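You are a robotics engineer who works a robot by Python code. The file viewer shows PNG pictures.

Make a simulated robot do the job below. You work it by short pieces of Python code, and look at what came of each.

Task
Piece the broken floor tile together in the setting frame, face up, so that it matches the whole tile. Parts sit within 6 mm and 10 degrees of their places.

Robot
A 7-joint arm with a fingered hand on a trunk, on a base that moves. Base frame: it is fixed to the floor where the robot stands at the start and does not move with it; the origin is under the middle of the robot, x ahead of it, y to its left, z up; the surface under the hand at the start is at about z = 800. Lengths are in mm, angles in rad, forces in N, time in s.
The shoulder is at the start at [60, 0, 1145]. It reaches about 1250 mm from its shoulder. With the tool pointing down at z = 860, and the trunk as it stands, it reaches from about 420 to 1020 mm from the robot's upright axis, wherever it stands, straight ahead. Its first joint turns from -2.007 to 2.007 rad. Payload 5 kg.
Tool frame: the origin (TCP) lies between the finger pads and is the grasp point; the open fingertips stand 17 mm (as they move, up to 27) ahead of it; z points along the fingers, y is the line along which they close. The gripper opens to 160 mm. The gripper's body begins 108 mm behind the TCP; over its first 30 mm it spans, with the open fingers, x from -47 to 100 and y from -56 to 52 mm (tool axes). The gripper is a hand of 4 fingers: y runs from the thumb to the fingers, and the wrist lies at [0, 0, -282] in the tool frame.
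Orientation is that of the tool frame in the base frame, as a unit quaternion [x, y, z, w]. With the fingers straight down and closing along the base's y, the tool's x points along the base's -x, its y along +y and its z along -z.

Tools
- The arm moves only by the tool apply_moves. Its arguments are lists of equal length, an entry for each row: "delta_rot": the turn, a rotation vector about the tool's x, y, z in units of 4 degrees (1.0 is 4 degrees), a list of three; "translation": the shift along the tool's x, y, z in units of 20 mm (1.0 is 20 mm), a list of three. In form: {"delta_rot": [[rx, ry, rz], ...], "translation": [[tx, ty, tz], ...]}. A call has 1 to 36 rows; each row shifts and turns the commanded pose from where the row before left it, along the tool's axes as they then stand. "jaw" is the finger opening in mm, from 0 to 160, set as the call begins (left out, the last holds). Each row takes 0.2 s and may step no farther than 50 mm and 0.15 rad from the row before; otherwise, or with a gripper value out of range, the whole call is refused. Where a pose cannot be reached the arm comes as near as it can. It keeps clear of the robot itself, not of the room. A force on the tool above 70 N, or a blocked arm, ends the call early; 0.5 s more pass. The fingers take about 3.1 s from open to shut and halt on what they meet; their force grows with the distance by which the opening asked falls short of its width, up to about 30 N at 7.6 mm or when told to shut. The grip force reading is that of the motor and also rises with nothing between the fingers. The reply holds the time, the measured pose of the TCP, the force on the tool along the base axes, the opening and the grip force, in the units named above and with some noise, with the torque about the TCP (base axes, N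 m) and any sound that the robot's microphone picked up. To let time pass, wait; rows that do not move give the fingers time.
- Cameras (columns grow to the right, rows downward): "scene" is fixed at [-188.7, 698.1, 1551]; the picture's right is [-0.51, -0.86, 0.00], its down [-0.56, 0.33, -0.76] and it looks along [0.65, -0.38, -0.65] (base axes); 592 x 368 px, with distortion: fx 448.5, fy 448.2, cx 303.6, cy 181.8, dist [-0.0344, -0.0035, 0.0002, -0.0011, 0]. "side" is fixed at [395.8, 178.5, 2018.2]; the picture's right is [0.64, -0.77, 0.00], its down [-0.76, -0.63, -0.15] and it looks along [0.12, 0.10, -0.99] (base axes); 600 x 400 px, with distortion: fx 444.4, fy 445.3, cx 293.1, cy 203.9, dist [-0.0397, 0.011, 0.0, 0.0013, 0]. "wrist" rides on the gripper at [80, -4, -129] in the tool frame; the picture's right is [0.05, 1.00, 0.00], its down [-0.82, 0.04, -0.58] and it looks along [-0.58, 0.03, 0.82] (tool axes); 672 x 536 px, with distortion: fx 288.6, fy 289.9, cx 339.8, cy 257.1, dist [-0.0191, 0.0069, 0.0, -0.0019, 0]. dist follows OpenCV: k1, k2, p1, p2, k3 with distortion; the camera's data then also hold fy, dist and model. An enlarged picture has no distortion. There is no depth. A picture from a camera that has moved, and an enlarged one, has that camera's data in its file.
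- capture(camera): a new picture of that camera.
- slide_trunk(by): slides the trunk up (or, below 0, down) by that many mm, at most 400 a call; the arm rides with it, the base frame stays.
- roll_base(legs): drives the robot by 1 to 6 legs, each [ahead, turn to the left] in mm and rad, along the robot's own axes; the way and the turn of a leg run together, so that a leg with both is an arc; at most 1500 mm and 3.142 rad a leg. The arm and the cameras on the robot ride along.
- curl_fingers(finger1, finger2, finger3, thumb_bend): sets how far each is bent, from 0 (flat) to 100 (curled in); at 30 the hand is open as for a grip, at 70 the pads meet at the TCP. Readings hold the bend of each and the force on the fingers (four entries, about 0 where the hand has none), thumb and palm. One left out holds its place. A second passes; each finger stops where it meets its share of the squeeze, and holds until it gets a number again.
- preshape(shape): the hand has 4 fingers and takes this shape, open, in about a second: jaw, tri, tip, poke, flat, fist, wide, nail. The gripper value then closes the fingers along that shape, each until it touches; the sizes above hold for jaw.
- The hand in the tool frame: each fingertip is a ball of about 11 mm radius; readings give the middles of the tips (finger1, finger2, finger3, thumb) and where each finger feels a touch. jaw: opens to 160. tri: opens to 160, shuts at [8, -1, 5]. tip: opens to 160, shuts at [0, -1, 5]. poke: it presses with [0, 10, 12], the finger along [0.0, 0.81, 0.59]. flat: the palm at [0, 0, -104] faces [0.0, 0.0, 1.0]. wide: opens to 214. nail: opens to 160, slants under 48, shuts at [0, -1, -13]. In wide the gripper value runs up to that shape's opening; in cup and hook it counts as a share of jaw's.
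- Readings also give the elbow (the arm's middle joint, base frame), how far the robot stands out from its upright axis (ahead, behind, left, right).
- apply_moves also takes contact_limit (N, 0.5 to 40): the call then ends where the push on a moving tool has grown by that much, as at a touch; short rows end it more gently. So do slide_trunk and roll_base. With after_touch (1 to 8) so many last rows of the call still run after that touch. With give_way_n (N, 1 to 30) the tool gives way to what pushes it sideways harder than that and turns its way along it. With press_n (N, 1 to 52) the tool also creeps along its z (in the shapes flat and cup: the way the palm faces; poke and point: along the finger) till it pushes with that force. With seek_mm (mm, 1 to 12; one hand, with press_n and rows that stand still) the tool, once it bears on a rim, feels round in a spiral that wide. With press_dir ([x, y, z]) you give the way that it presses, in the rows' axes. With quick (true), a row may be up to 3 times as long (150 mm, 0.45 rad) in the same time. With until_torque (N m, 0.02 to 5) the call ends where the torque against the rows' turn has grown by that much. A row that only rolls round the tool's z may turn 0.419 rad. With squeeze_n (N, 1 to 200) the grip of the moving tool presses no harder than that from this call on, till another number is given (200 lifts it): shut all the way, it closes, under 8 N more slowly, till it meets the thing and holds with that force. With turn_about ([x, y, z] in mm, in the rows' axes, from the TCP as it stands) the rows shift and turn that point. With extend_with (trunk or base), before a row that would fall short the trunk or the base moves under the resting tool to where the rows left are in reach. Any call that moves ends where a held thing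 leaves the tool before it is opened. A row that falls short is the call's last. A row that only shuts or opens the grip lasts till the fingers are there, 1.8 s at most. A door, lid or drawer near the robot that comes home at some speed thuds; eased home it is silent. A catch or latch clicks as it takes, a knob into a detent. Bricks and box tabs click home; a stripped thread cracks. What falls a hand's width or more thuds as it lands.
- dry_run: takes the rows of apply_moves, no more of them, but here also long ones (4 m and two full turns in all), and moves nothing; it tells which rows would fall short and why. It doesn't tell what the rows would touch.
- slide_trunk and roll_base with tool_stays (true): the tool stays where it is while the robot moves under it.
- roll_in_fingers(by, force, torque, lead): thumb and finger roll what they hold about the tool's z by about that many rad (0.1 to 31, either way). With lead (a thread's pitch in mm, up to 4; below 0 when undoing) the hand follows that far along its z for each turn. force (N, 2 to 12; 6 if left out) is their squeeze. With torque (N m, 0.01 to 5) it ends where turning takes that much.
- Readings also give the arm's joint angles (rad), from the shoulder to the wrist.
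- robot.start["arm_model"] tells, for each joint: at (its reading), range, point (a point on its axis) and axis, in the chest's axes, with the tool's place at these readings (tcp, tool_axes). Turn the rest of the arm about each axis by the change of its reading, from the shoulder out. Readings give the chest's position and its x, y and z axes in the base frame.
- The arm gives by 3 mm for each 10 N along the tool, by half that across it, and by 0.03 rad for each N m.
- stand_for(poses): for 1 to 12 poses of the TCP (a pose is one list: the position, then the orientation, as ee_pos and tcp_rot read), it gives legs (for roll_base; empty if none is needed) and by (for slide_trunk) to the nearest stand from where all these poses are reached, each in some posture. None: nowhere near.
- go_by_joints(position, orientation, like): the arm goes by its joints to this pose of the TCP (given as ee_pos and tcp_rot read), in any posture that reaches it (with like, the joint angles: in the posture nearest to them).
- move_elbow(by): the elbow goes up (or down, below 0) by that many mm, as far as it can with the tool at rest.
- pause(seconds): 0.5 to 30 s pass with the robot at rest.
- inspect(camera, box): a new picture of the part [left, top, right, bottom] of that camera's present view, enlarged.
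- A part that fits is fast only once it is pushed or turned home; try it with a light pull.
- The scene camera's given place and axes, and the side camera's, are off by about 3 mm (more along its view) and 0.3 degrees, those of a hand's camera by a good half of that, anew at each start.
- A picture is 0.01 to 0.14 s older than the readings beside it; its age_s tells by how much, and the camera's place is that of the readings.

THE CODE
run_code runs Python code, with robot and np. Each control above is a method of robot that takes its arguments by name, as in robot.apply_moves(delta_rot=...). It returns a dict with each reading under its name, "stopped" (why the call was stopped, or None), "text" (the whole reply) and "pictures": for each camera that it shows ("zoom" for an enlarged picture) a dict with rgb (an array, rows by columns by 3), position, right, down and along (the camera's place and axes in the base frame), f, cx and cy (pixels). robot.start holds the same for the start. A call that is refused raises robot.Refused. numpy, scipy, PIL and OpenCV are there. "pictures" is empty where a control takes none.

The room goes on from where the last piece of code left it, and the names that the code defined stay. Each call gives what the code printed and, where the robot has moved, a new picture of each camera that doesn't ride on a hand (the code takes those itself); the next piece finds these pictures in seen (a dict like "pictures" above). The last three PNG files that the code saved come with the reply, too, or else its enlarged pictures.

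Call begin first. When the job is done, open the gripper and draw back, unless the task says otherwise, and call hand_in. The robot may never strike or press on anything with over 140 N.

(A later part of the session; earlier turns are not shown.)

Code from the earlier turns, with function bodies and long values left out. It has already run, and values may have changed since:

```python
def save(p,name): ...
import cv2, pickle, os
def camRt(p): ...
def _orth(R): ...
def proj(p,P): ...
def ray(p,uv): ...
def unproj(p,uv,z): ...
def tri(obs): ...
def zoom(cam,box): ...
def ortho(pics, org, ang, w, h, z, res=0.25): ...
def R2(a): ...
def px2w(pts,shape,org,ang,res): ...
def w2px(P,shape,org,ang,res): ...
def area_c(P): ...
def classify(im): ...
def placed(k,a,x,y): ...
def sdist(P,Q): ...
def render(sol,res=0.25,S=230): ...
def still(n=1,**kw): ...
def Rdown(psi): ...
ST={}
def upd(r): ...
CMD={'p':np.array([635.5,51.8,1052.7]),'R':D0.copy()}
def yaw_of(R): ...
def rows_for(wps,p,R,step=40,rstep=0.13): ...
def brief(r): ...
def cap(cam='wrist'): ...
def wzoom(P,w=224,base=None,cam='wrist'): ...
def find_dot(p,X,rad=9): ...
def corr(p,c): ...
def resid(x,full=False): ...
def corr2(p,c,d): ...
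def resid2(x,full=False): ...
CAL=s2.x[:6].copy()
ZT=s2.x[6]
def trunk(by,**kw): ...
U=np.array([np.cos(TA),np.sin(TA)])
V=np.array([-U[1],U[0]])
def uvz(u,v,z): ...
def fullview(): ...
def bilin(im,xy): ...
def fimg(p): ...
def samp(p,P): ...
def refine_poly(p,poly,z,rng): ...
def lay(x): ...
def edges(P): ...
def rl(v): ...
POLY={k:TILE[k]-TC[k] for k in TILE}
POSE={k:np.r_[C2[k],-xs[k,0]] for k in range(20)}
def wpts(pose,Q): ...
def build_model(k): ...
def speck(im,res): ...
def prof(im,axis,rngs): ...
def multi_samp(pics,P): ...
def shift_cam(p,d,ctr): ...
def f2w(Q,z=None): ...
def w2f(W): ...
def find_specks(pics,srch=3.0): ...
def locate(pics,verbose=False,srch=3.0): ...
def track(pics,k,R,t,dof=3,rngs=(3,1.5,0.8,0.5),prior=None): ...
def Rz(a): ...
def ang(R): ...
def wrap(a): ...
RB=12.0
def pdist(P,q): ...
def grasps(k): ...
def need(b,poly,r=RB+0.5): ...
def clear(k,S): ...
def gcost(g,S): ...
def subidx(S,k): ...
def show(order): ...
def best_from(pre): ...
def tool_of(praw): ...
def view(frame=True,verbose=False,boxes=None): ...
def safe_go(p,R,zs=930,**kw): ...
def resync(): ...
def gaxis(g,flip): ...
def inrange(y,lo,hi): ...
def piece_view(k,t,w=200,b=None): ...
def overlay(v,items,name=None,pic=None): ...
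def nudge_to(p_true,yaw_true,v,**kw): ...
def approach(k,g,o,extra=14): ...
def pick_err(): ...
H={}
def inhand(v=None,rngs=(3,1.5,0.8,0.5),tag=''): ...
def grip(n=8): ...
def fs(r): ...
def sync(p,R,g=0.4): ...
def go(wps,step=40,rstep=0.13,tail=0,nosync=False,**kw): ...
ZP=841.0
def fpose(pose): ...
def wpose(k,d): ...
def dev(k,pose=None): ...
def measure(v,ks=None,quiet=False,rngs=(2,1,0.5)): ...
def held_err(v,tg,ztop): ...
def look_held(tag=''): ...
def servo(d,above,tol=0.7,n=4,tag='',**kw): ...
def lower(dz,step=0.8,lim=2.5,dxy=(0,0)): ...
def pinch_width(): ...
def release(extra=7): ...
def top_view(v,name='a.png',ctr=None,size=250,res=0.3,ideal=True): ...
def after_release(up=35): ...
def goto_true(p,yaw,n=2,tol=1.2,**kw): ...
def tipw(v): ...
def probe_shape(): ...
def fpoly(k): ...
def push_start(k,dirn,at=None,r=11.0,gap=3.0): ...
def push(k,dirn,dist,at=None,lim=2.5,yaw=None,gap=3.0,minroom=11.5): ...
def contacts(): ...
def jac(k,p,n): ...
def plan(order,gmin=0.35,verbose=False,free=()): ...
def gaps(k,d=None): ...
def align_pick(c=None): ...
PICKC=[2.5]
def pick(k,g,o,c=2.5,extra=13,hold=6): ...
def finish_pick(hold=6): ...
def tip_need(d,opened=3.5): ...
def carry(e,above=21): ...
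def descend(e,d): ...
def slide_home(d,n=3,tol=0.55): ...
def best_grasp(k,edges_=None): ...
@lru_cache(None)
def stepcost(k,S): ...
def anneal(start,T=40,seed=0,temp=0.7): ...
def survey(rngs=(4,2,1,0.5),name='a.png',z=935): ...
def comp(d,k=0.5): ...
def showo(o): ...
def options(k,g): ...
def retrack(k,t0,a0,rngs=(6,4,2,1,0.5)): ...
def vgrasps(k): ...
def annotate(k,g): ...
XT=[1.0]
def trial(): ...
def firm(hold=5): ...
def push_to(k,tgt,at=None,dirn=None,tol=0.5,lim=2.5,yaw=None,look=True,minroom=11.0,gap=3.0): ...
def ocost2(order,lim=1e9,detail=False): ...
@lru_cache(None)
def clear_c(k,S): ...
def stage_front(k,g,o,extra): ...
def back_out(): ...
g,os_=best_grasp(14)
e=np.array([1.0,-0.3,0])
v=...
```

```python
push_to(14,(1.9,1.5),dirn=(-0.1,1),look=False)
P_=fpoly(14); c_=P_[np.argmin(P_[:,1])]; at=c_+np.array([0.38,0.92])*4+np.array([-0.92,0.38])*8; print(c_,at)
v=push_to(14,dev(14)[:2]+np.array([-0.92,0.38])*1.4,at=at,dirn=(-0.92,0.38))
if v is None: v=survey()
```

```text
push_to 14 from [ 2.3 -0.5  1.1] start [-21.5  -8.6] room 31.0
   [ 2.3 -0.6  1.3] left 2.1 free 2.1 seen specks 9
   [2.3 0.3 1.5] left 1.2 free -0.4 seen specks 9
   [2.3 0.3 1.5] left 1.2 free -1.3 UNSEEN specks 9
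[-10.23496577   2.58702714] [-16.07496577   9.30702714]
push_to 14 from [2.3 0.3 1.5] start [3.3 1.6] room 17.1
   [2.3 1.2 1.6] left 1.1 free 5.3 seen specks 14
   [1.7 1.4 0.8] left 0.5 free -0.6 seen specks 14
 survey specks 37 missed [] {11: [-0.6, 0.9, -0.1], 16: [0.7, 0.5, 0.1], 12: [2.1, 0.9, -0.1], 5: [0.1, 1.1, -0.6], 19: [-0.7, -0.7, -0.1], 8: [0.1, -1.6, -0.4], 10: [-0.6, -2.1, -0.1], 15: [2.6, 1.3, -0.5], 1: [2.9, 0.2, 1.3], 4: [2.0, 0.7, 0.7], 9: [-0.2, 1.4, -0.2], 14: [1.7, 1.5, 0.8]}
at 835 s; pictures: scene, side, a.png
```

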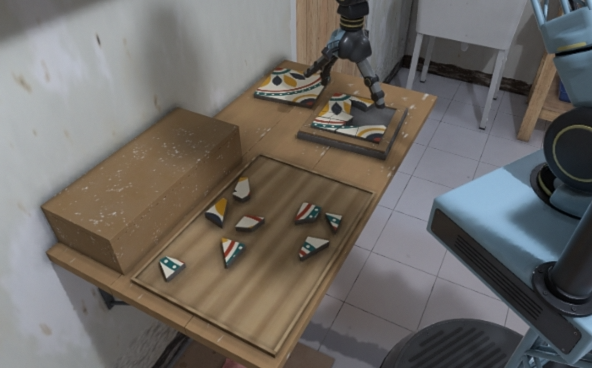

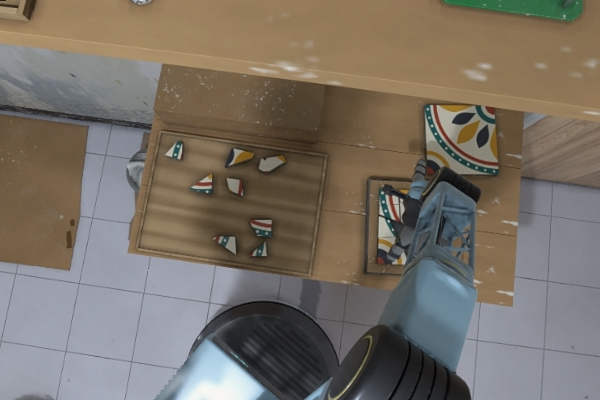

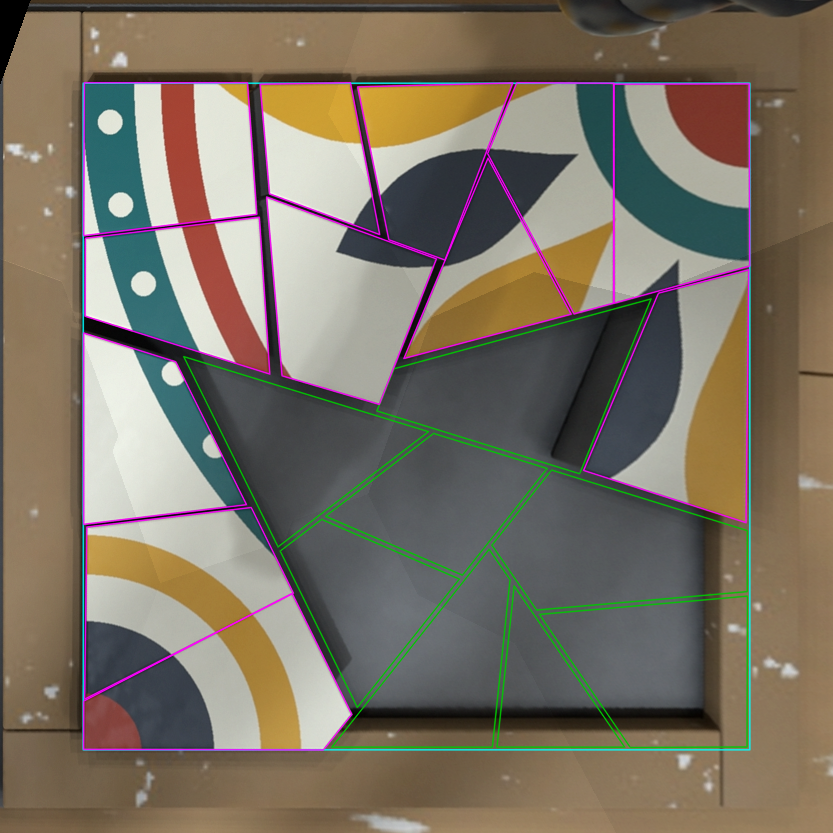

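```python
P_=fpoly(14); c_=P_[np.argmin(P_[:,1])]; at=c_+np.array([0.38,0.92])*6+np.array([-0.92,0.38])*8
push_to(14,dev(14)[:2]+np.array([-0.92,0.38])*2.0,at=at,dirn=(-0.92,0.38),look=False)
v=push_to(5,(1.6,1.3),dirn=(1,0.05),at=w2f(POSE[5][:2])+[0,-6])
print(gaps(2,np.array([0.8,0.8,0])))
```

```text
push_to 14 from [1.7 1.5 0.8] start [3.1 4.4] room 14.3
   [1.7 1.4 0.8] left 2.0 free 3.6 seen specks 14
   [0.9 2.  0. ] left 1.1 free -0.6 seen specks 14
   [ 0.6  2.3 -0.3] left 0.7 free -0.7 seen specks 16
   [ 0.5  2.3 -0.4] left 0.6 free -0.6 seen specks 16
push_to 5 from [ 0.1  1.1 -0.6] start [43.3  1. ] room 27.9
   [ 0.1  1.  -0.7] left 1.5 free 2.4 seen specks 15
   [ 0.4  0.9 -0.3] left 1.2 free 0.0 seen specks 16
   [ 1.   0.7 -0. ] left 0.6 free -0.1 seen specks 16
   [ 1.  -0.9 -0.1] left 0.7 free 0.4 seen specks 16
 survey specks 33 missed [19] {11: [-0.7, 0.8, -0.0], 16: [0.8, 0.5, 0.1], 12: [2.1, 0.8, -0.1], 5: [1.1, -0.8, -0.0], 19: [-0.7, -0.7, -0.1], 8: [0.2, -1.7, -0.5], 10: [-0.6, -2.1, -0.1], 15: [2.5, 1.6, -1.1], 1: [2.8, 0.2, 1.1], 4: [2.0, 0.7, 0.8], 9: [-0.1, 1.3, -0.2], 14: [0.5, 2.2, -0.1]}
{12: [1.0, 1.0], 15: [1.3, 2.2], 16: [1.0, 1.0], 14: [2.3, 2.3], 5: [2.3, 2.3]}
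at 863 s; pictures: scene, side, a.png
```

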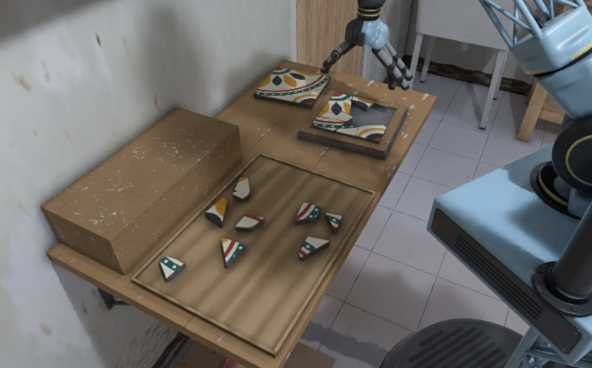

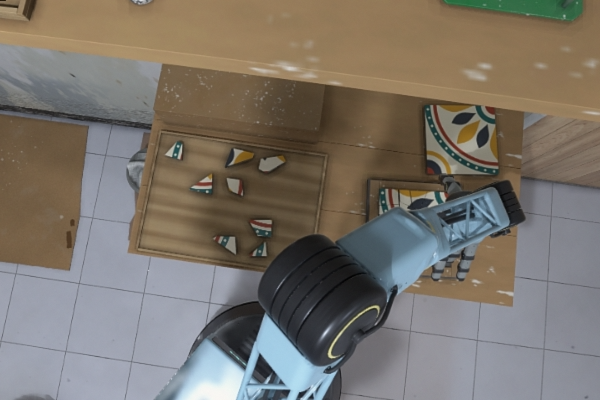

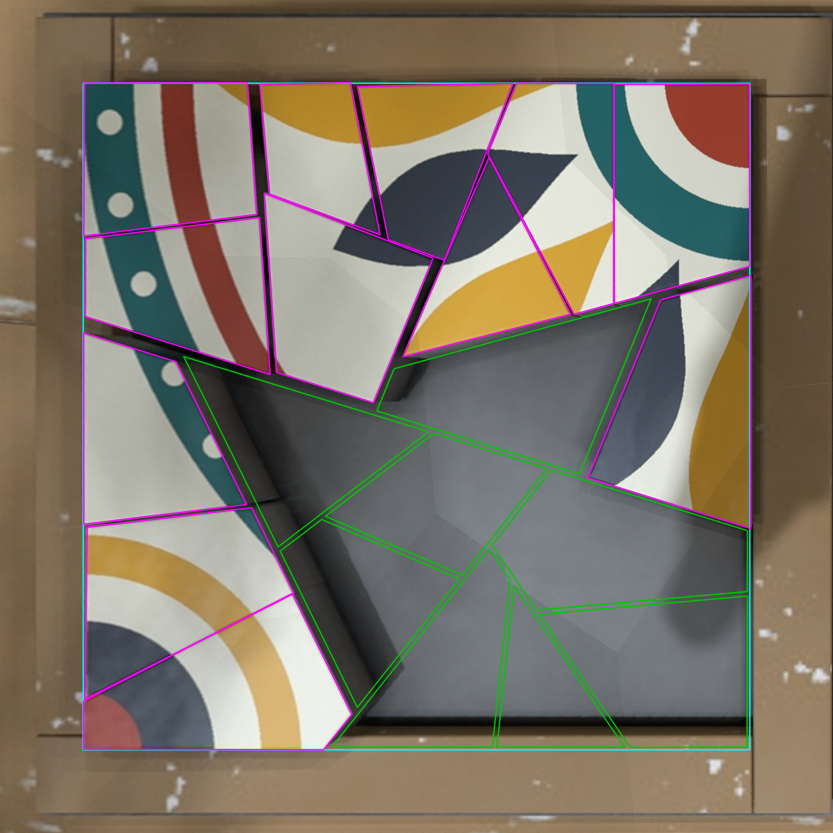

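```python
lib7=r'''
UV=np.array([U,V])
def tray_track(k,rngs=(5,3,1.5,0.8,0.5),w=260):
    t0=np.r_[POSE[k][:2],ZT]; v=piece_view(k,t0,w); R,t,q,e=track(v['pics'],k,Rz(POSE[k][2]),t0,dof=4,rngs=rngs)
    if q<0.55:
        best=(R,t,q)
        for da in (-24,-12,0,12,24):
            for dx,dy in [(0,0),(8,0),(-8,0),(0,8),(0,-8)]:
                R,t,q,e=track(v['pics'],k,Rz(POSE[k][2]+np.radians(da)),t0+[dx,dy,0],dof=3,rngs=(6,4,2,1,0.5))
                if q>best[2]: best=(R,t,q)
            if best[2]>0.7: break
        R,t,q=best
    if q>0.5: POSE[k]=np.r_[t[:2],ang(R)]
    print('  tray',k,(UV@POSE[k][:2]).round(1),'angle %.1f q %.2f dz %.1f'%(np.degrees(POSE[k][2]),q,t[2]-ZT)); v['dz']=t[2]-ZT; v['q']=q; v['item']=(k,R,t,(255,0,255)); return v
def tray_push(k,buv,duv,dist,yaw=31):
    if CMD['p'][2]<868: go([(np.r_[CMD['p'][:2],872],CMD['R'])],step=8)
    probe_shape(); tip=np.array(ST['r']['fingertips'][1])*[0,1,1]; Ry=Rdown(yaw)
    rel=np.asarray(buv,float)@UV-POSE[k][:2]; xy=lambda: POSE[k][:2]+rel-(Ry@tip)[:2]
    r=safe_go(uvz(xy()@U,600,935),Ry,zs=935,yaw=yaw,tail=1)
    r=go([(np.r_[xy(),935],Ry)],step=20,tail=1); v=tray_track(k)
    r=go([(np.r_[xy(),848],Ry)],step=4,contact_limit=4,tail=1)
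    if r['stopped']: raise RuntimeError('touch on the way down')
    v=tray_track(k); zt=ZT+v['dz']-16+12+3
    r=go([(CMD['p']+np.r_[xy()-v['p'][:2],0],Ry)],nosync=True)
    r=go([(CMD['p']+[0,0,zt-v['p'][2]],Ry)],step=1.5,contact_limit=2.5,tail=1,nosync=True); print(brief(r),r.get('touch'))
    if r['stopped']: raise RuntimeError('touch on the way down')
    d=np.asarray(duv,float)@UV; d/=np.linalg.norm(d); n=int(np.ceil(dist/9))
    for i in range(n):
        r=go([(CMD['p']+np.r_[d*dist/n,0],Ry)],step=1.5,contact_limit=3,nosync=True,tail=1)
        POSE[k][:2]+=d*dist/n*(0.6 if i==0 else 0.9); v=tray_track(k)
        if r['stopped'] or v['q']<0.5: print(r['stopped']); break
    overlay(v,[v['item']],'a.png')
    r=go([(CMD['p']+np.r_[-d*2,30],Ry),(uvz(CMD['p'][:2]@U,610,905),Ry)],step=10)
'''
exec(lib7); open('lib7.py','w').write(lib7)
for k in (0,2,3,6,7): print(k,(wpts(POSE[k],POLY[k])@UV.T).round(0).tolist())
```

```text
0 [[-349.0, 696.0], [-300.0, 690.0], [-306.0, 734.0], [-321.0, 740.0]]
2 [[-178.0, 689.0], [-107.0, 725.0], [-105.0, 739.0], [-168.0, 744.0]]
3 [[-83.0, 699.0], [-61.0, 691.0], [-12.0, 731.0], [-22.0, 746.0], [-81.0, 728.0]]
6 [[-264.0, 613.0], [-200.0, 610.0], [-208.0, 666.0]]
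7 [[-153.0, 626.0], [-114.0, 616.0], [-126.0, 659.0], [-167.0, 659.0]]
at 863 s; pictures: none, as the robot has not moved
```

```python
r=safe_go(uvz(20,600,935),Rdown(31),zs=935,yaw=31,tail=3); b1=corr(wzoom(uvz(20,790,860),300),CAL)
r=go([(uvz(20,700,990),Rdown(31))],tail=3); b2=corr(wzoom(uvz(20,790,860),300),CAL)
r=go([(uvz(20,600,935),Rdown(31))],tail=1)
ims=[]
for b_ in (b1,b2):
    im=np.ascontiguousarray(np.clip(b_['rgb']*1.4,0,255).astype(np.uint8))
    for z_,c_ in ((805,(0,255,255)),(910,(255,0,255))):
        q=proj(b_,np.array([uvz(-60,792,z_),uvz(47,792,z_),uvz(47,850,z_)])); cv2.polylines(im,[np.round(q*16).astype(np.int32)],False,c_,1,cv2.LINE_AA,shift=4)
    ims.append(im)
save(np.hstack(ims),'a.png')
```

```text
at 874 s; pictures: scene, side, a.png
```

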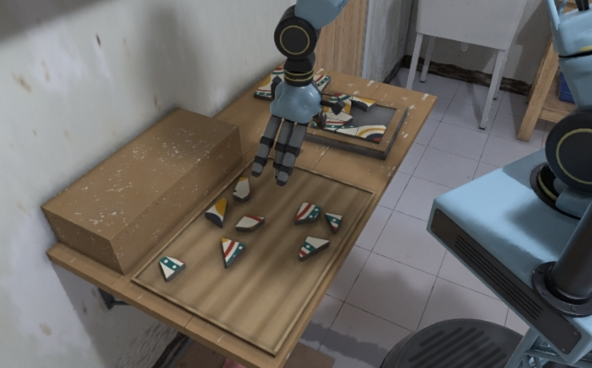

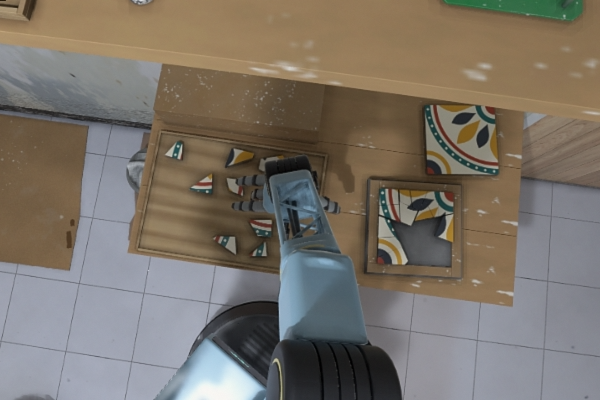

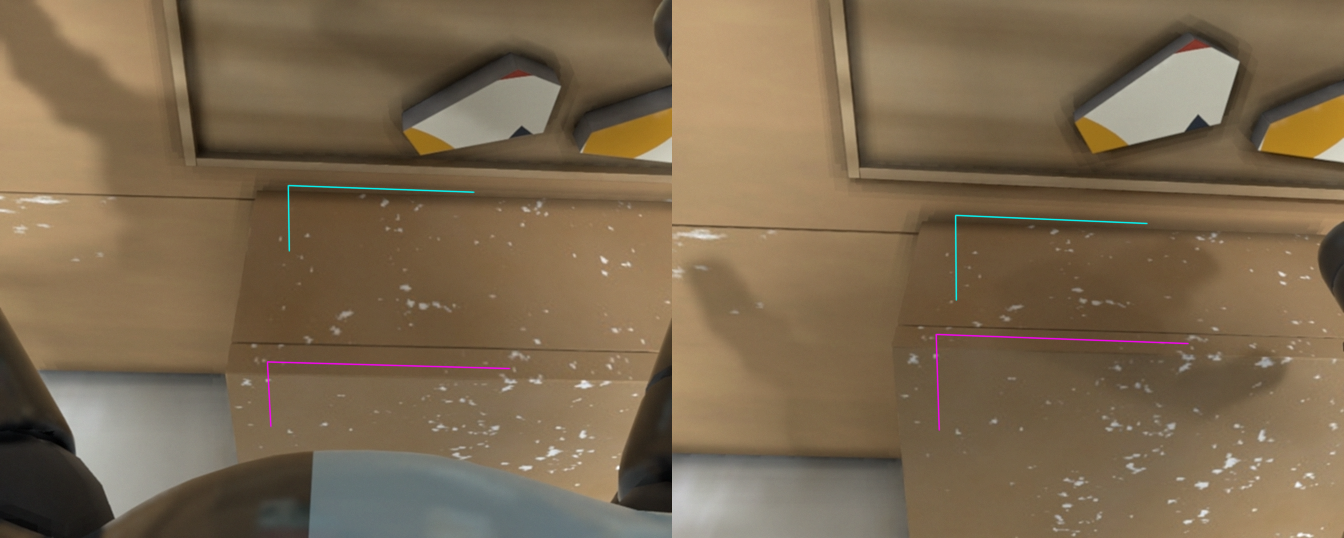

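```python
tray_push(3,(-65.5,745.5),(0.33,-0.94),48)
for k in (3,): print(k,(wpts(POSE[k],POLY[k])@UV.T).round(0).tolist())
```

```text
tray 3 [-52.3 717.6] angle -24.7 q 1.00 dz 0.3
  tray 3 [-52.5 718.2] angle -24.6 q 0.99 dz -0.4
{'p': [648.2, 366.5, 825.9], 'yaw': 30.9, 'F': [-0.4, 0.1, 0.1], 'op': 225.2, 'g': 0.1, 'st': None} None
  tray 3 [-51.6 714.5] angle -22.0 q 0.91 dz 0.1
  tray 3 [-47.9 707.1] angle -19.3 q 0.90 dz -0.5
  tray 3 [-45.1 699.8] angle -17.1 q 0.93 dz -0.9
  tray 3 [-42.2 692.6] angle -13.0 q 0.93 dz 0.2
  tray 3 [-38.7 686.4] angle -10.3 q 0.92 dz -0.1
  tray 3 [-34.9 678.3] angle -6.9 q 0.92 dz 0.2
3 [[-59.0, 649.0], [-35.0, 648.0], [-1.0, 701.0], [-15.0, 713.0], [-65.0, 677.0]]
at 900 s; pictures: scene, side, a.png
```

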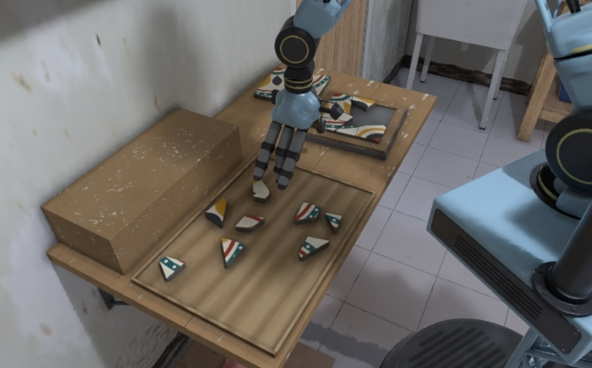

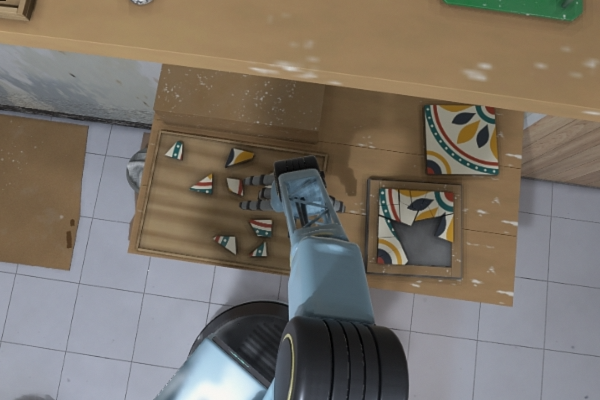

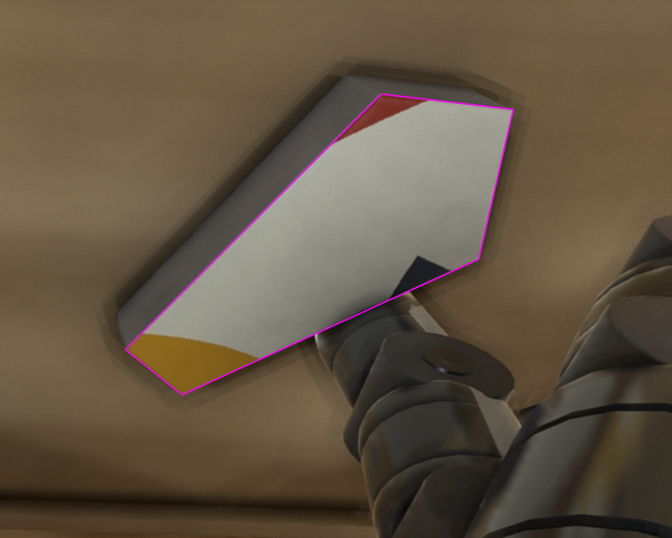

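```python
def mkgrasp(k,i,j,c1,y):
    P=POLY[k]; T,N,L=edges(P); c2=c1-y*((c1-P[j])@N[j])/(y@N[j]); b1,b2=c1+RB*N[i],c2+RB*N[j]
    return dict(i=i,j=j,b1=b1,b2=b2,c1=c1,c2=c2,beta=0,da=0,off=0,mg=5,w=np.linalg.norm(b1-b2)-2*RB)
T_,N_,L_=edges(POLY[2]); print(L_)
c1=POLY[2][1]+T_[1]*L_[1]*0.42
for sg in (1,-1):
    y=R2(np.radians(10*sg))@N_[1]; print(sg,c1[0]*y[1]-c1[1]*y[0])
sg=min((1,-1),key=lambda s:abs(np.cross(np.r_[c1,0],np.r_[R2(np.radians(10*s))@N_[1],0])[2]))
g=mkgrasp(2,1,3,c1,R2(np.radians(10*sg))@N_[1]); os_=options(2,g); print(os_,g['w'])
o=[o for o in os_ if 0<o['yp']<80][0]; XT[0]=1.0; PICKC[0]=2.5
stage_front(2,g,o,11); approach(2,g,o,11)
r=grip(3); inhand(tag='gripped')
r=go([(CMD['p']+uvz(22,-24,0.5),CMD['R'])],step=2,tail=1,nosync=True,contact_limit=4); v=inhand(tag='dragged'); print(brief(r))
POSE[2]=np.r_[H['t'][:2],ang(H['R'])]
r=upd(still(4,jaw=float(g['w']+10),squeeze_n=30)); r=go([(CMD['p']+[0,0,45],CMD['R'])],step=6,tail=1); v=tray_track(2); overlay(v,[v['item']],'b.png')
back_out(); g,os_=best_grasp(2,(0,2))
```

```text
[79.88726042 13.67875142 63.67756902 56.65379909]
1 -8.329352724350489
-1 -21.589139468297702
[{'flip': 0, 'yp': np.float64(-152.04653213959193), 'yq': np.float64(21.02337619537974), 'vmax': np.float64(765.5250091412954), 'vcam': np.float64(836.2066338385763)}, {'flip': 1, 'yp': np.float64(27.953467860408068), 'yq': np.float64(-158.97662380462023), 'vmax': np.float64(780.1404244969696), 'vcam': np.float64(628.1285712026762)}] 64.14864891166393
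{'p': [454.5, 445.0, 905.4], 'yaw': 28.2, 'F': [-0.1, 0.0, 0.5], 'op': 73.6, 'g': 0.0, 'st': None} -0.897
hover 0.99 0.01 [ 0.9 -0.9 -0.1] 0.0
 pick err (tool x,y,z) [-0.3  0.9 18.5] yaw 0.2 q 0.99
 pick err (tool x,y,z) [0.8 0.5 6. ] yaw -0.3 q 0.99
 pick err (tool x,y,z) [-0.4 -0.1  2.9] yaw 0.2 q 0.99
{'p': [555.7, 494.8, 828.6], 'yaw': 27.7, 'F': [-0.7, 0.4, -0.3], 'op': 60.8, 'g': 2.9, 'st': None} [0.0, 2.4, 0.0, 0.1, 2.4, 0.1] [None, [0.6, 32.3, 6.2], None, [-0.3, -32.0, 4.8]] [[0.7, 41.4, 6.2], [-0.2, -42.8, 3.7]]
 inhand gripped [8.6 7.9 3. ] moved [ 0.3  0.9 -0.3] tilt xy [0.2 0.1] turn -0.5 q 0.94
 inhand dragged [8.5 8.  2.7] moved [-0.   0.1 -0.3] tilt xy [ 0.1 -0. ] turn -0.2 q 0.94
{'p': [546.4, 464.4, 828.2], 'yaw': 27.7, 'F': [0.0, 0.3, 0.9], 'op': 60.8, 'g': 2.9, 'st': None}
  tray 2 [-123.1  697.6] angle 133.6 q 0.99 dz 0.3
2 e0-2 b16 da0 off0 mg18 w36 h12 rim False
   {'flip': 0, 'yp': 133.0, 'yq': -55.0, 'vmax': 782.0, 'vcam': 748.0, 'room': [14.0, 23.0]}
   {'flip': 1, 'yp': -47.0, 'yq': -235.0, 'vmax': 843.0, 'vcam': 699.0, 'room': [22.0, 14.0]}
at 920 s; pictures: scene, side, a.png, b.png
```

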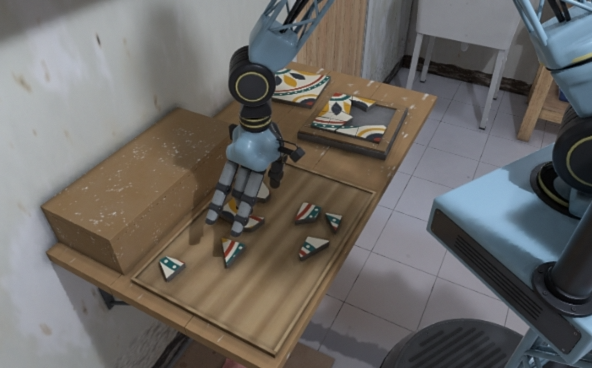

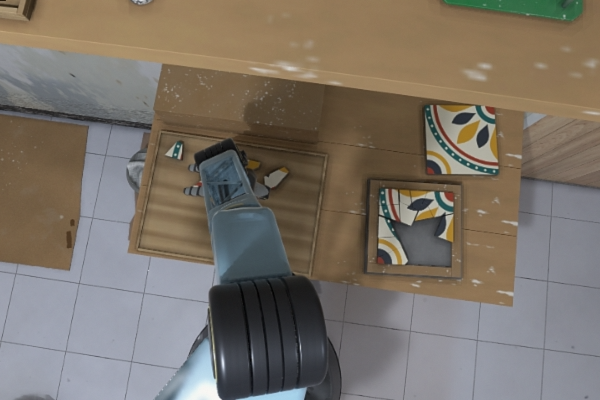

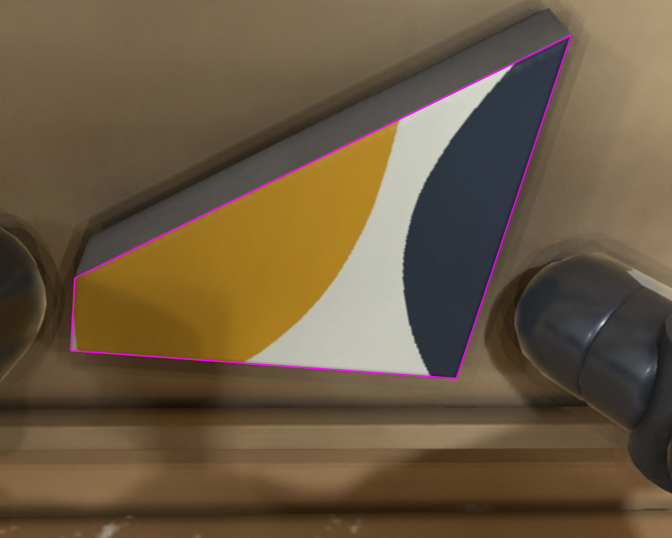

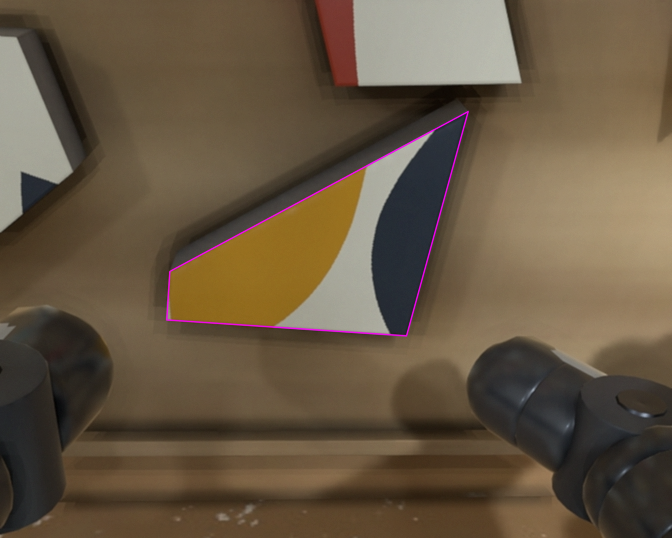

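```python
o=os_[0]; XT[0]=1.0; PICKC[0]=2.2
stage_front(2,g,o,10); approach(2,g,o,10); trial()
```

```text
{'p': [469.5, 423.8, 904.2], 'yaw': 132.6, 'F': [-0.2, -0.3, -0.4], 'op': 46.1, 'g': 0.1, 'st': None} -2.417
hover 0.96 0.01 [ 0.5  1.5 -0.4] 0.0
 pick err (tool x,y,z) [ 1.3 -1.1 20. ] yaw -0.2 q 0.98
 pick err (tool x,y,z) [-0.9  0.7  5.8] yaw -0.1 q 0.95
 pick err (tool x,y,z) [ 0.1 -0.   1.8] yaw 0.4 q 0.93
{'p': [538.2, 464.2, 827.4], 'yaw': 132.2, 'F': [0.2, 0.4, -0.5], 'op': 34.2, 'g': 2.8, 'st': None} [0.0, 2.1, 0.0, 0.0, 2.4, 0.0] [None, [-3.8, 18.5, 6.6], None, [-3.1, -18.2, 4.2]] [[-0.1, 26.2, 5.5], [0.1, -29.8, 4.8]]
 inhand gripped [-3.5  2.1  2.4] moved [-0.2  0.5  0.1] tilt xy [ 0.1 -0.1] turn -0.2 q 0.84
 inhand lifted [-3.6  2.3  2.7] moved [-0.1  0.2  0.3] tilt xy [0.6 0.3] turn -0.0 q 0.79
 inhand 3s [-3.6  2.3  2.7] moved [ 0. -0. -0.] tilt xy [0.6 0.3] turn 0.0 q 0.8
[0.0, 2.2, 0.0, 0.1, 2.3, 0.0] [None, [-2.4, 18.1, 5.2], None, [-2.7, -19.3, 5.4]]
at 936 s; pictures: scene, side, a.png, b.png
```

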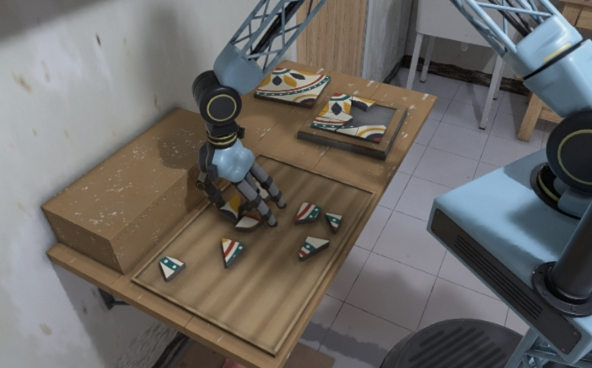

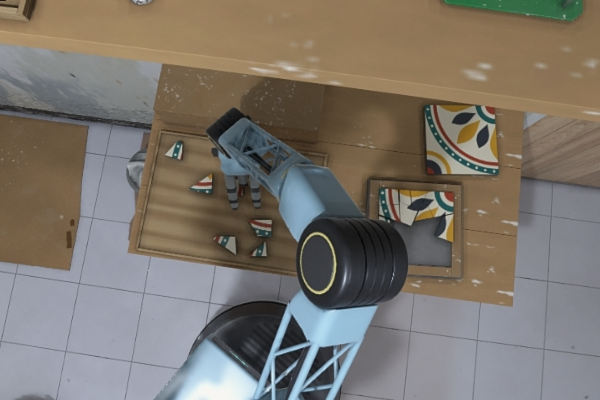

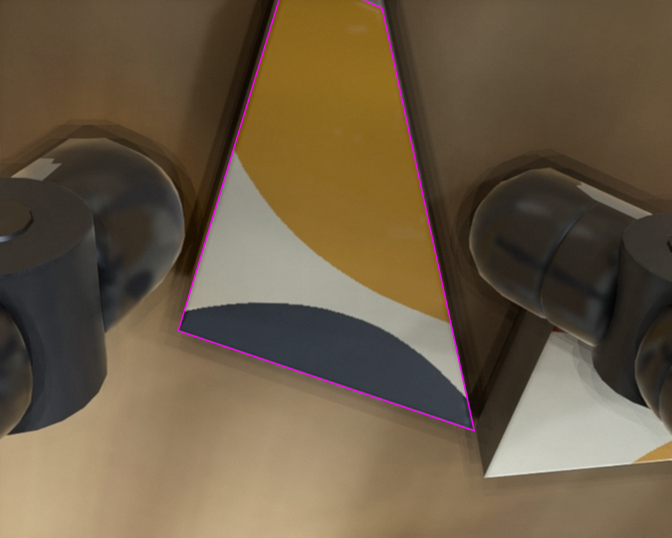

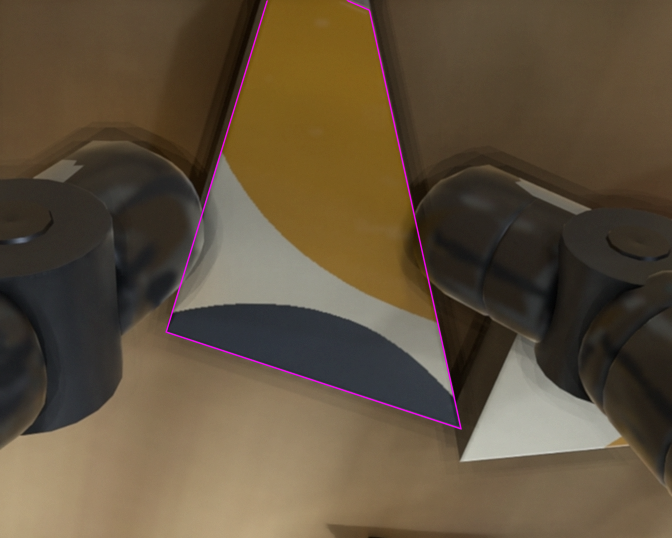

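```python
firm(5); back_out()
e=np.array([-0.1,-1.5,0]); print(gaps(2,e)); v=carry(e,above=19.5,tol=0.8); print(gaps(2,H['d']))
if min(min(x) for x in gaps(2,H['d']).values())>1.2: r,v=descend(e,e)
top_view(v,'c.png')
```

```text
[0.0, 63.0, 0.0, 62.0] [0.0, 4.2, 0.0, 0.1, 4.2, 0.0]
 inhand held [-3.7  1.9  3.1] moved [-0.1 -0.4  0.4] tilt xy [-1.3  0.1] turn 0.1 q 0.79
{12: [3.0, 3.0], 15: [3.3, 4.2], 16: [3.0, 3.0], 14: [2.3, 2.3], 5: [2.2, 2.3]}
 carried -0.613 [0.1, 4.1, 0.0, 0.0, 4.2, 0.1]
 inhand  [-3.9  1.7  3.2] moved [-0.2 -0.1  0. ] tilt xy [-1.4  0.4] turn 0.1 q 0.84
  held dev [-1.5 -3.  -0. ] above 20.0 tcp z 864.2 specks 5
 inhand  [-3.9  1.7  3.1] moved [ 0. -0. -0.] tilt xy [-1.4  0.5] turn -0.0 q 0.85
  held dev [-0.8 -1.4  0. ] above 19.4 tcp z 863.6 specks 5
{12: [2.7, 2.8], 15: [3.0, 4.0], 16: [2.7, 2.7], 14: [1.7, 1.7], 5: [2.9, 2.9]}
  end height 858.2 (15), shard on floor at 844.2
  lower False [-0.1, 0.5, -1.3] [0.1, 4.0, 0.0, 0.0, 4.1, 0.0] [None, [-1.8, 17.6, 6.3], None, [-3.0, -18.4, 6.5]]
 inhand  [-3.9  1.7  3.1] moved [ 0.  0. -0.] tilt xy [-1.4  0.5] turn -0.0 q 0.85
  held dev [-0.8 -1.2 -0. ] above 14.3 tcp z 858.5 specks 7
  gaps {12: [2.5, 2.5], 15: [2.8, 3.7], 16: [2.5, 2.5], 14: [1.5, 1.5], 5: [3.0, 3.0]}
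at 952 s; pictures: scene, side, c.png
```

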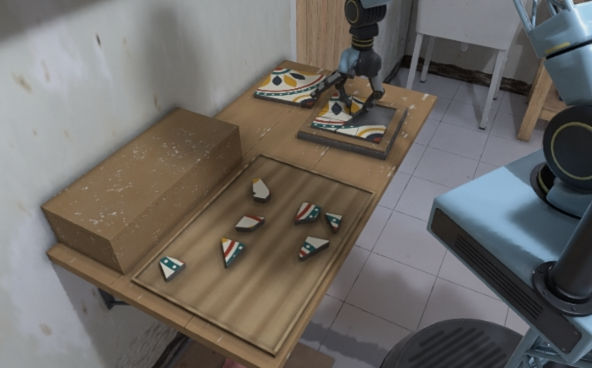

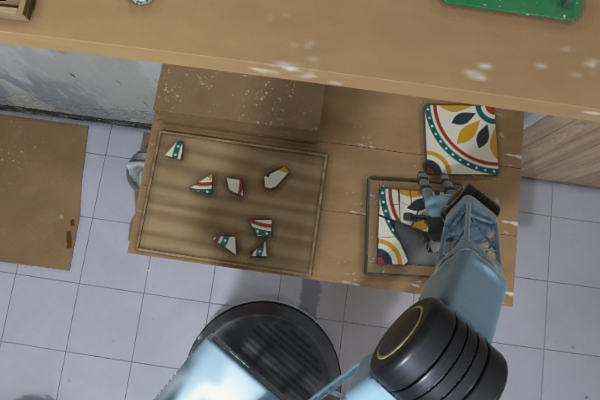

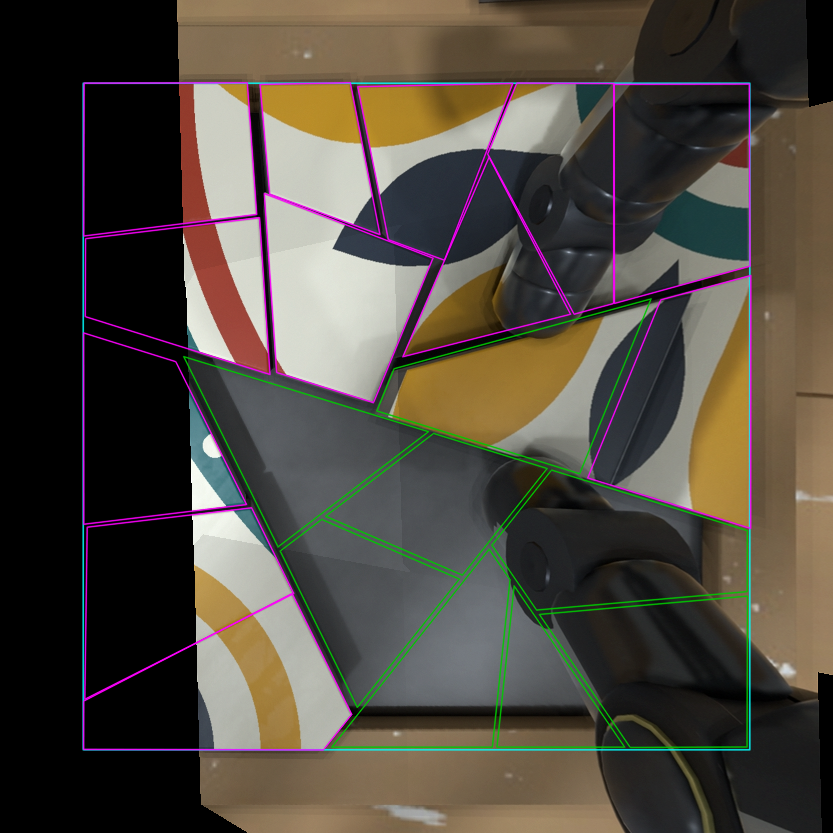

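```python
r=lower(1.6,step=0.4,lim=1.8); v=look_held(); measure(v); print(gaps(2,H['d']))
if H['t'][2]-ZP<14.8 and np.abs(H['tilt']).max()<4: release(6); v=after_release(); v=survey()
```

```text
lower False [0.8, -0.1, -0.7] [0.0, 4.1, 0.0, 0.0, 4.1, 0.0] [None, [-1.8, 17.6, 6.0], None, [-2.9, -18.3, 6.9]]
 inhand  [-3.9  1.7  3.1] moved [ 0. -0. -0.] tilt xy [-1.4  0.5] turn -0.0 q 0.84
  held dev [ 0.7 -1.5  0. ] above 13.1 tcp z 857.2 specks 5
{12: [3.2, 3.2], 15: [3.5, 4.4], 16: [3.2, 3.2], 14: [3.2, 3.3], 5: [1.4, 1.4]}
  release 36.1 [0.1, 0.2, 0.0, 0.0, 0.0, 0.1] [0.2, -0.7, 0.2] []
 laid 2 [ 1.5 -2.6  0.6] dz 0.4 tilt 0.2 q 0.98 specks 5
 survey specks 36 missed [] {11: [-0.6, 0.9, -0.2], 16: [0.7, 0.5, 0.1], 12: [2.1, 0.8, -0.2], 5: [1.0, -0.8, -0.1], 19: [-0.7, -0.7, -0.1], 8: [0.1, -1.7, -0.5], 10: [-0.6, -2.1, -0.1], 15: [2.4, 1.6, -1.0], 1: [2.8, 0.2, 1.1], 4: [2.0, 0.7, 0.7], 9: [-0.2, 1.4, -0.2], 14: [0.4, 2.2, -0.2], 2: [1.7, -2.5, 0.6]}
at 959 s; pictures: scene, side, a.png
```

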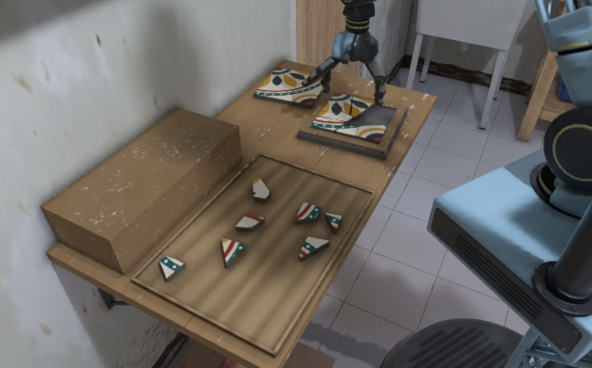

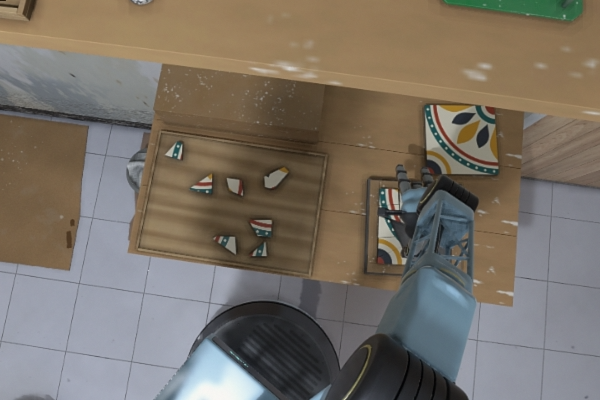

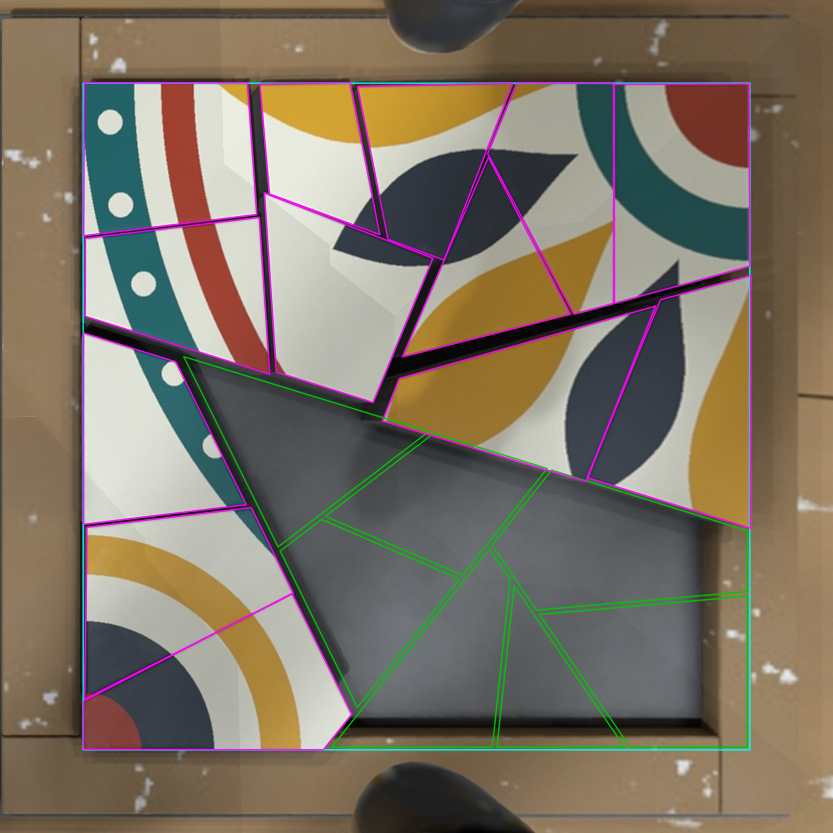

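```python
push_to(2,(1.5,2.1),dirn=(0.0,1),look=False)
v=push_to(5,(1.0,2.0),dirn=(0.1,1))
ORDER=[6,7,0,17,18,13,3]; stepcost.cache_clear()
import itertools
res_=sorted((ocost2(list(o)),o) for o in [ORDER]+[list(x) for x in np.random.RandomState(0).permutation(list(itertools.permutations(ORDER)))[:10]])
Bs=[anneal(s_,10,i,1.2)[0] for i,s_ in enumerate([ORDER,[13,3,18,17,7,6,0],[6,0,17,18,13,3,7],[13,18,3,6,7,0,17]])]
for b_ in Bs: print(b_); ocost2(b_[1],detail=True)
```

```text
push_to 2 from [ 1.7 -2.5  0.6] start [ 31.  -27.2] room 22.1
   [ 1.8 -2.4  0.6] left 4.5 free 3.4 seen specks 7
   [2.5 1.3 1.6] left 0.8 free -0.6 seen specks 7
   [2.  2.4 0.4] left -0.3 free -0.6 seen specks 8
push_to 5 from [ 1.  -0.8 -0.1] start [ 75.3 -39.5] room 26.2
   [ 0.9 -0.7 -0. ] left 2.7 free 4.1 seen specks 9
   [ 1.1  1.6 -0.1] left 0.4 free -0.6 seen specks 8
 survey specks 35 missed [19] {11: [-0.6, 0.9, -0.1], 16: [0.8, 0.6, 0.1], 12: [2.1, 0.9, -0.2], 5: [1.0, 1.6, -0.1], 19: [-0.7, -0.7, -0.1], 8: [0.1, -1.6, -0.5], 10: [-0.6, -2.1, -0.1], 15: [2.5, 1.7, -1.0], 1: [2.8, 0.3, 1.1], 4: [2.0, 0.7, 0.8], 9: [-0.1, 1.4, -0.3], 14: [0.4, 2.3, -0.3], 2: [2.3, 2.2, 0.3]}
(np.float64(14.968080694959838), [6, 7, 0, 17, 18, 13, 3])
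6 e101-2 b0 da6 h12  final [-0.   2.3 -0. ] clear 3.0 tight 0.0 cost 2.0
7 e1-3 b3 da0 h12  final [-1.4  2.5 -0. ] clear 3.0 tight 0.0 cost 1.1
0 e0-2 b7 da0 h12  final [-0.   0.1 -0. ] clear 3.0 tight 0.2 cost 1.3
17 e1-3 b16 da0 h12  final [-1.5 -0.1 -0. ] clear 3.0 tight 0.0 cost 1.5
18 e101-2 b0 da10 h9 rim final [-1.6 -0.  -0. ] clear 3.0 tight 0.0 cost 2.3
13 e0-2 b2 da0 h0 rim final [-0. -0. -0.] clear 3.0 tight 0.3 cost 0.1
3 e100-2 b0 da-2 h12 rim final [-0. -0. -0.] clear 2.3 tight 1.0 cost 6.6
(np.float64(17.21442111927785), [6, 13, 3, 7, 0, 18, 17])
6 e101-2 b0 da6 h12  final [-1.6  2.8 -0. ] clear 3.0 tight 0.0 cost 2.1
13 e0-2 b2 da0 h0 rim final [ 0.2 -0.  -0. ] clear 3.0 tight 0.0 cost 0.1
3 e100-2 b0 da-2 h0 rim final [ 0.5  2.5 -0. ] clear 3.0 tight 0.6 cost 1.0
7 e1-3 b3 da0 h12  final [-0.   0.2 -0. ] clear 3.0 tight 0.7 cost 2.3
0 e0-2 b7 da0 h12  final [-0.1 -0.  -0. ] clear 3.0 tight 0.2 cost 1.3
18 e101-2 b0 da10 h12 rim final [ 1.5 -0.  -0. ] clear 3.0 tight 0.0 cost 2.2
17 e1-3 b16 da0 h12  final [-0. -0. -0.] clear 1.8 tight 1.0 cost 8.2
(np.float64(14.968080694959838), [6, 7, 0, 17, 18, 13, 3])
6 e101-2 b0 da6 h12  final [-0.   2.3 -0. ] clear 3.0 tight 0.0 cost 2.0
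7 e1-3 b3 da0 h12  final [-1.4  2.5 -0. ] clear 3.0 tight 0.0 cost 1.1
0 e0-2 b7 da0 h12  final [-0.   0.1 -0. ] clear 3.0 tight 0.2 cost 1.3
17 e1-3 b16 da0 h12  final [-1.5 -0.1 -0. ] clear 3.0 tight 0.0 cost 1.5
18 e101-2 b0 da10 h9 rim final [-1.6 -0.  -0. ] clear 3.0 tight 0.0 cost 2.3
13 e0-2 b2 da0 h0 rim final [-0. -0. -0.] clear 3.0 tight 0.3 cost 0.1
3 e100-2 b0 da-2 h12 rim final [-0. -0. -0.] clear 2.3 tight 1.0 cost 6.6
(np.float64(17.21442111927785), [6, 13, 3, 7, 0, 18, 17])
6 e101-2 b0 da6 h12  final [-1.6  2.8 -0. ] clear 3.0 tight 0.0 cost 2.1
13 e0-2 b2 da0 h0 rim final [ 0.2 -0.  -0. ] clear 3.0 tight 0.0 cost 0.1
3 e100-2 b0 da-2 h0 rim final [ 0.5  2.5 -0. ] clear 3.0 tight 0.6 cost 1.0
7 e1-3 b3 da0 h12  final [-0.   0.2 -0. ] clear 3.0 tight 0.7 cost 2.3
0 e0-2 b7 da0 h12  final [-0.1 -0.  -0. ] clear 3.0 tight 0.2 cost 1.3
18 e101-2 b0 da10 h12 rim final [ 1.5 -0.  -0. ] clear 3.0 tight 0.0 cost 2.2
17 e1-3 b16 da0 h12  final [-0. -0. -0.] clear 1.8 tight 1.0 cost 8.2
at 988 s; pictures: scene, side, a.png
```

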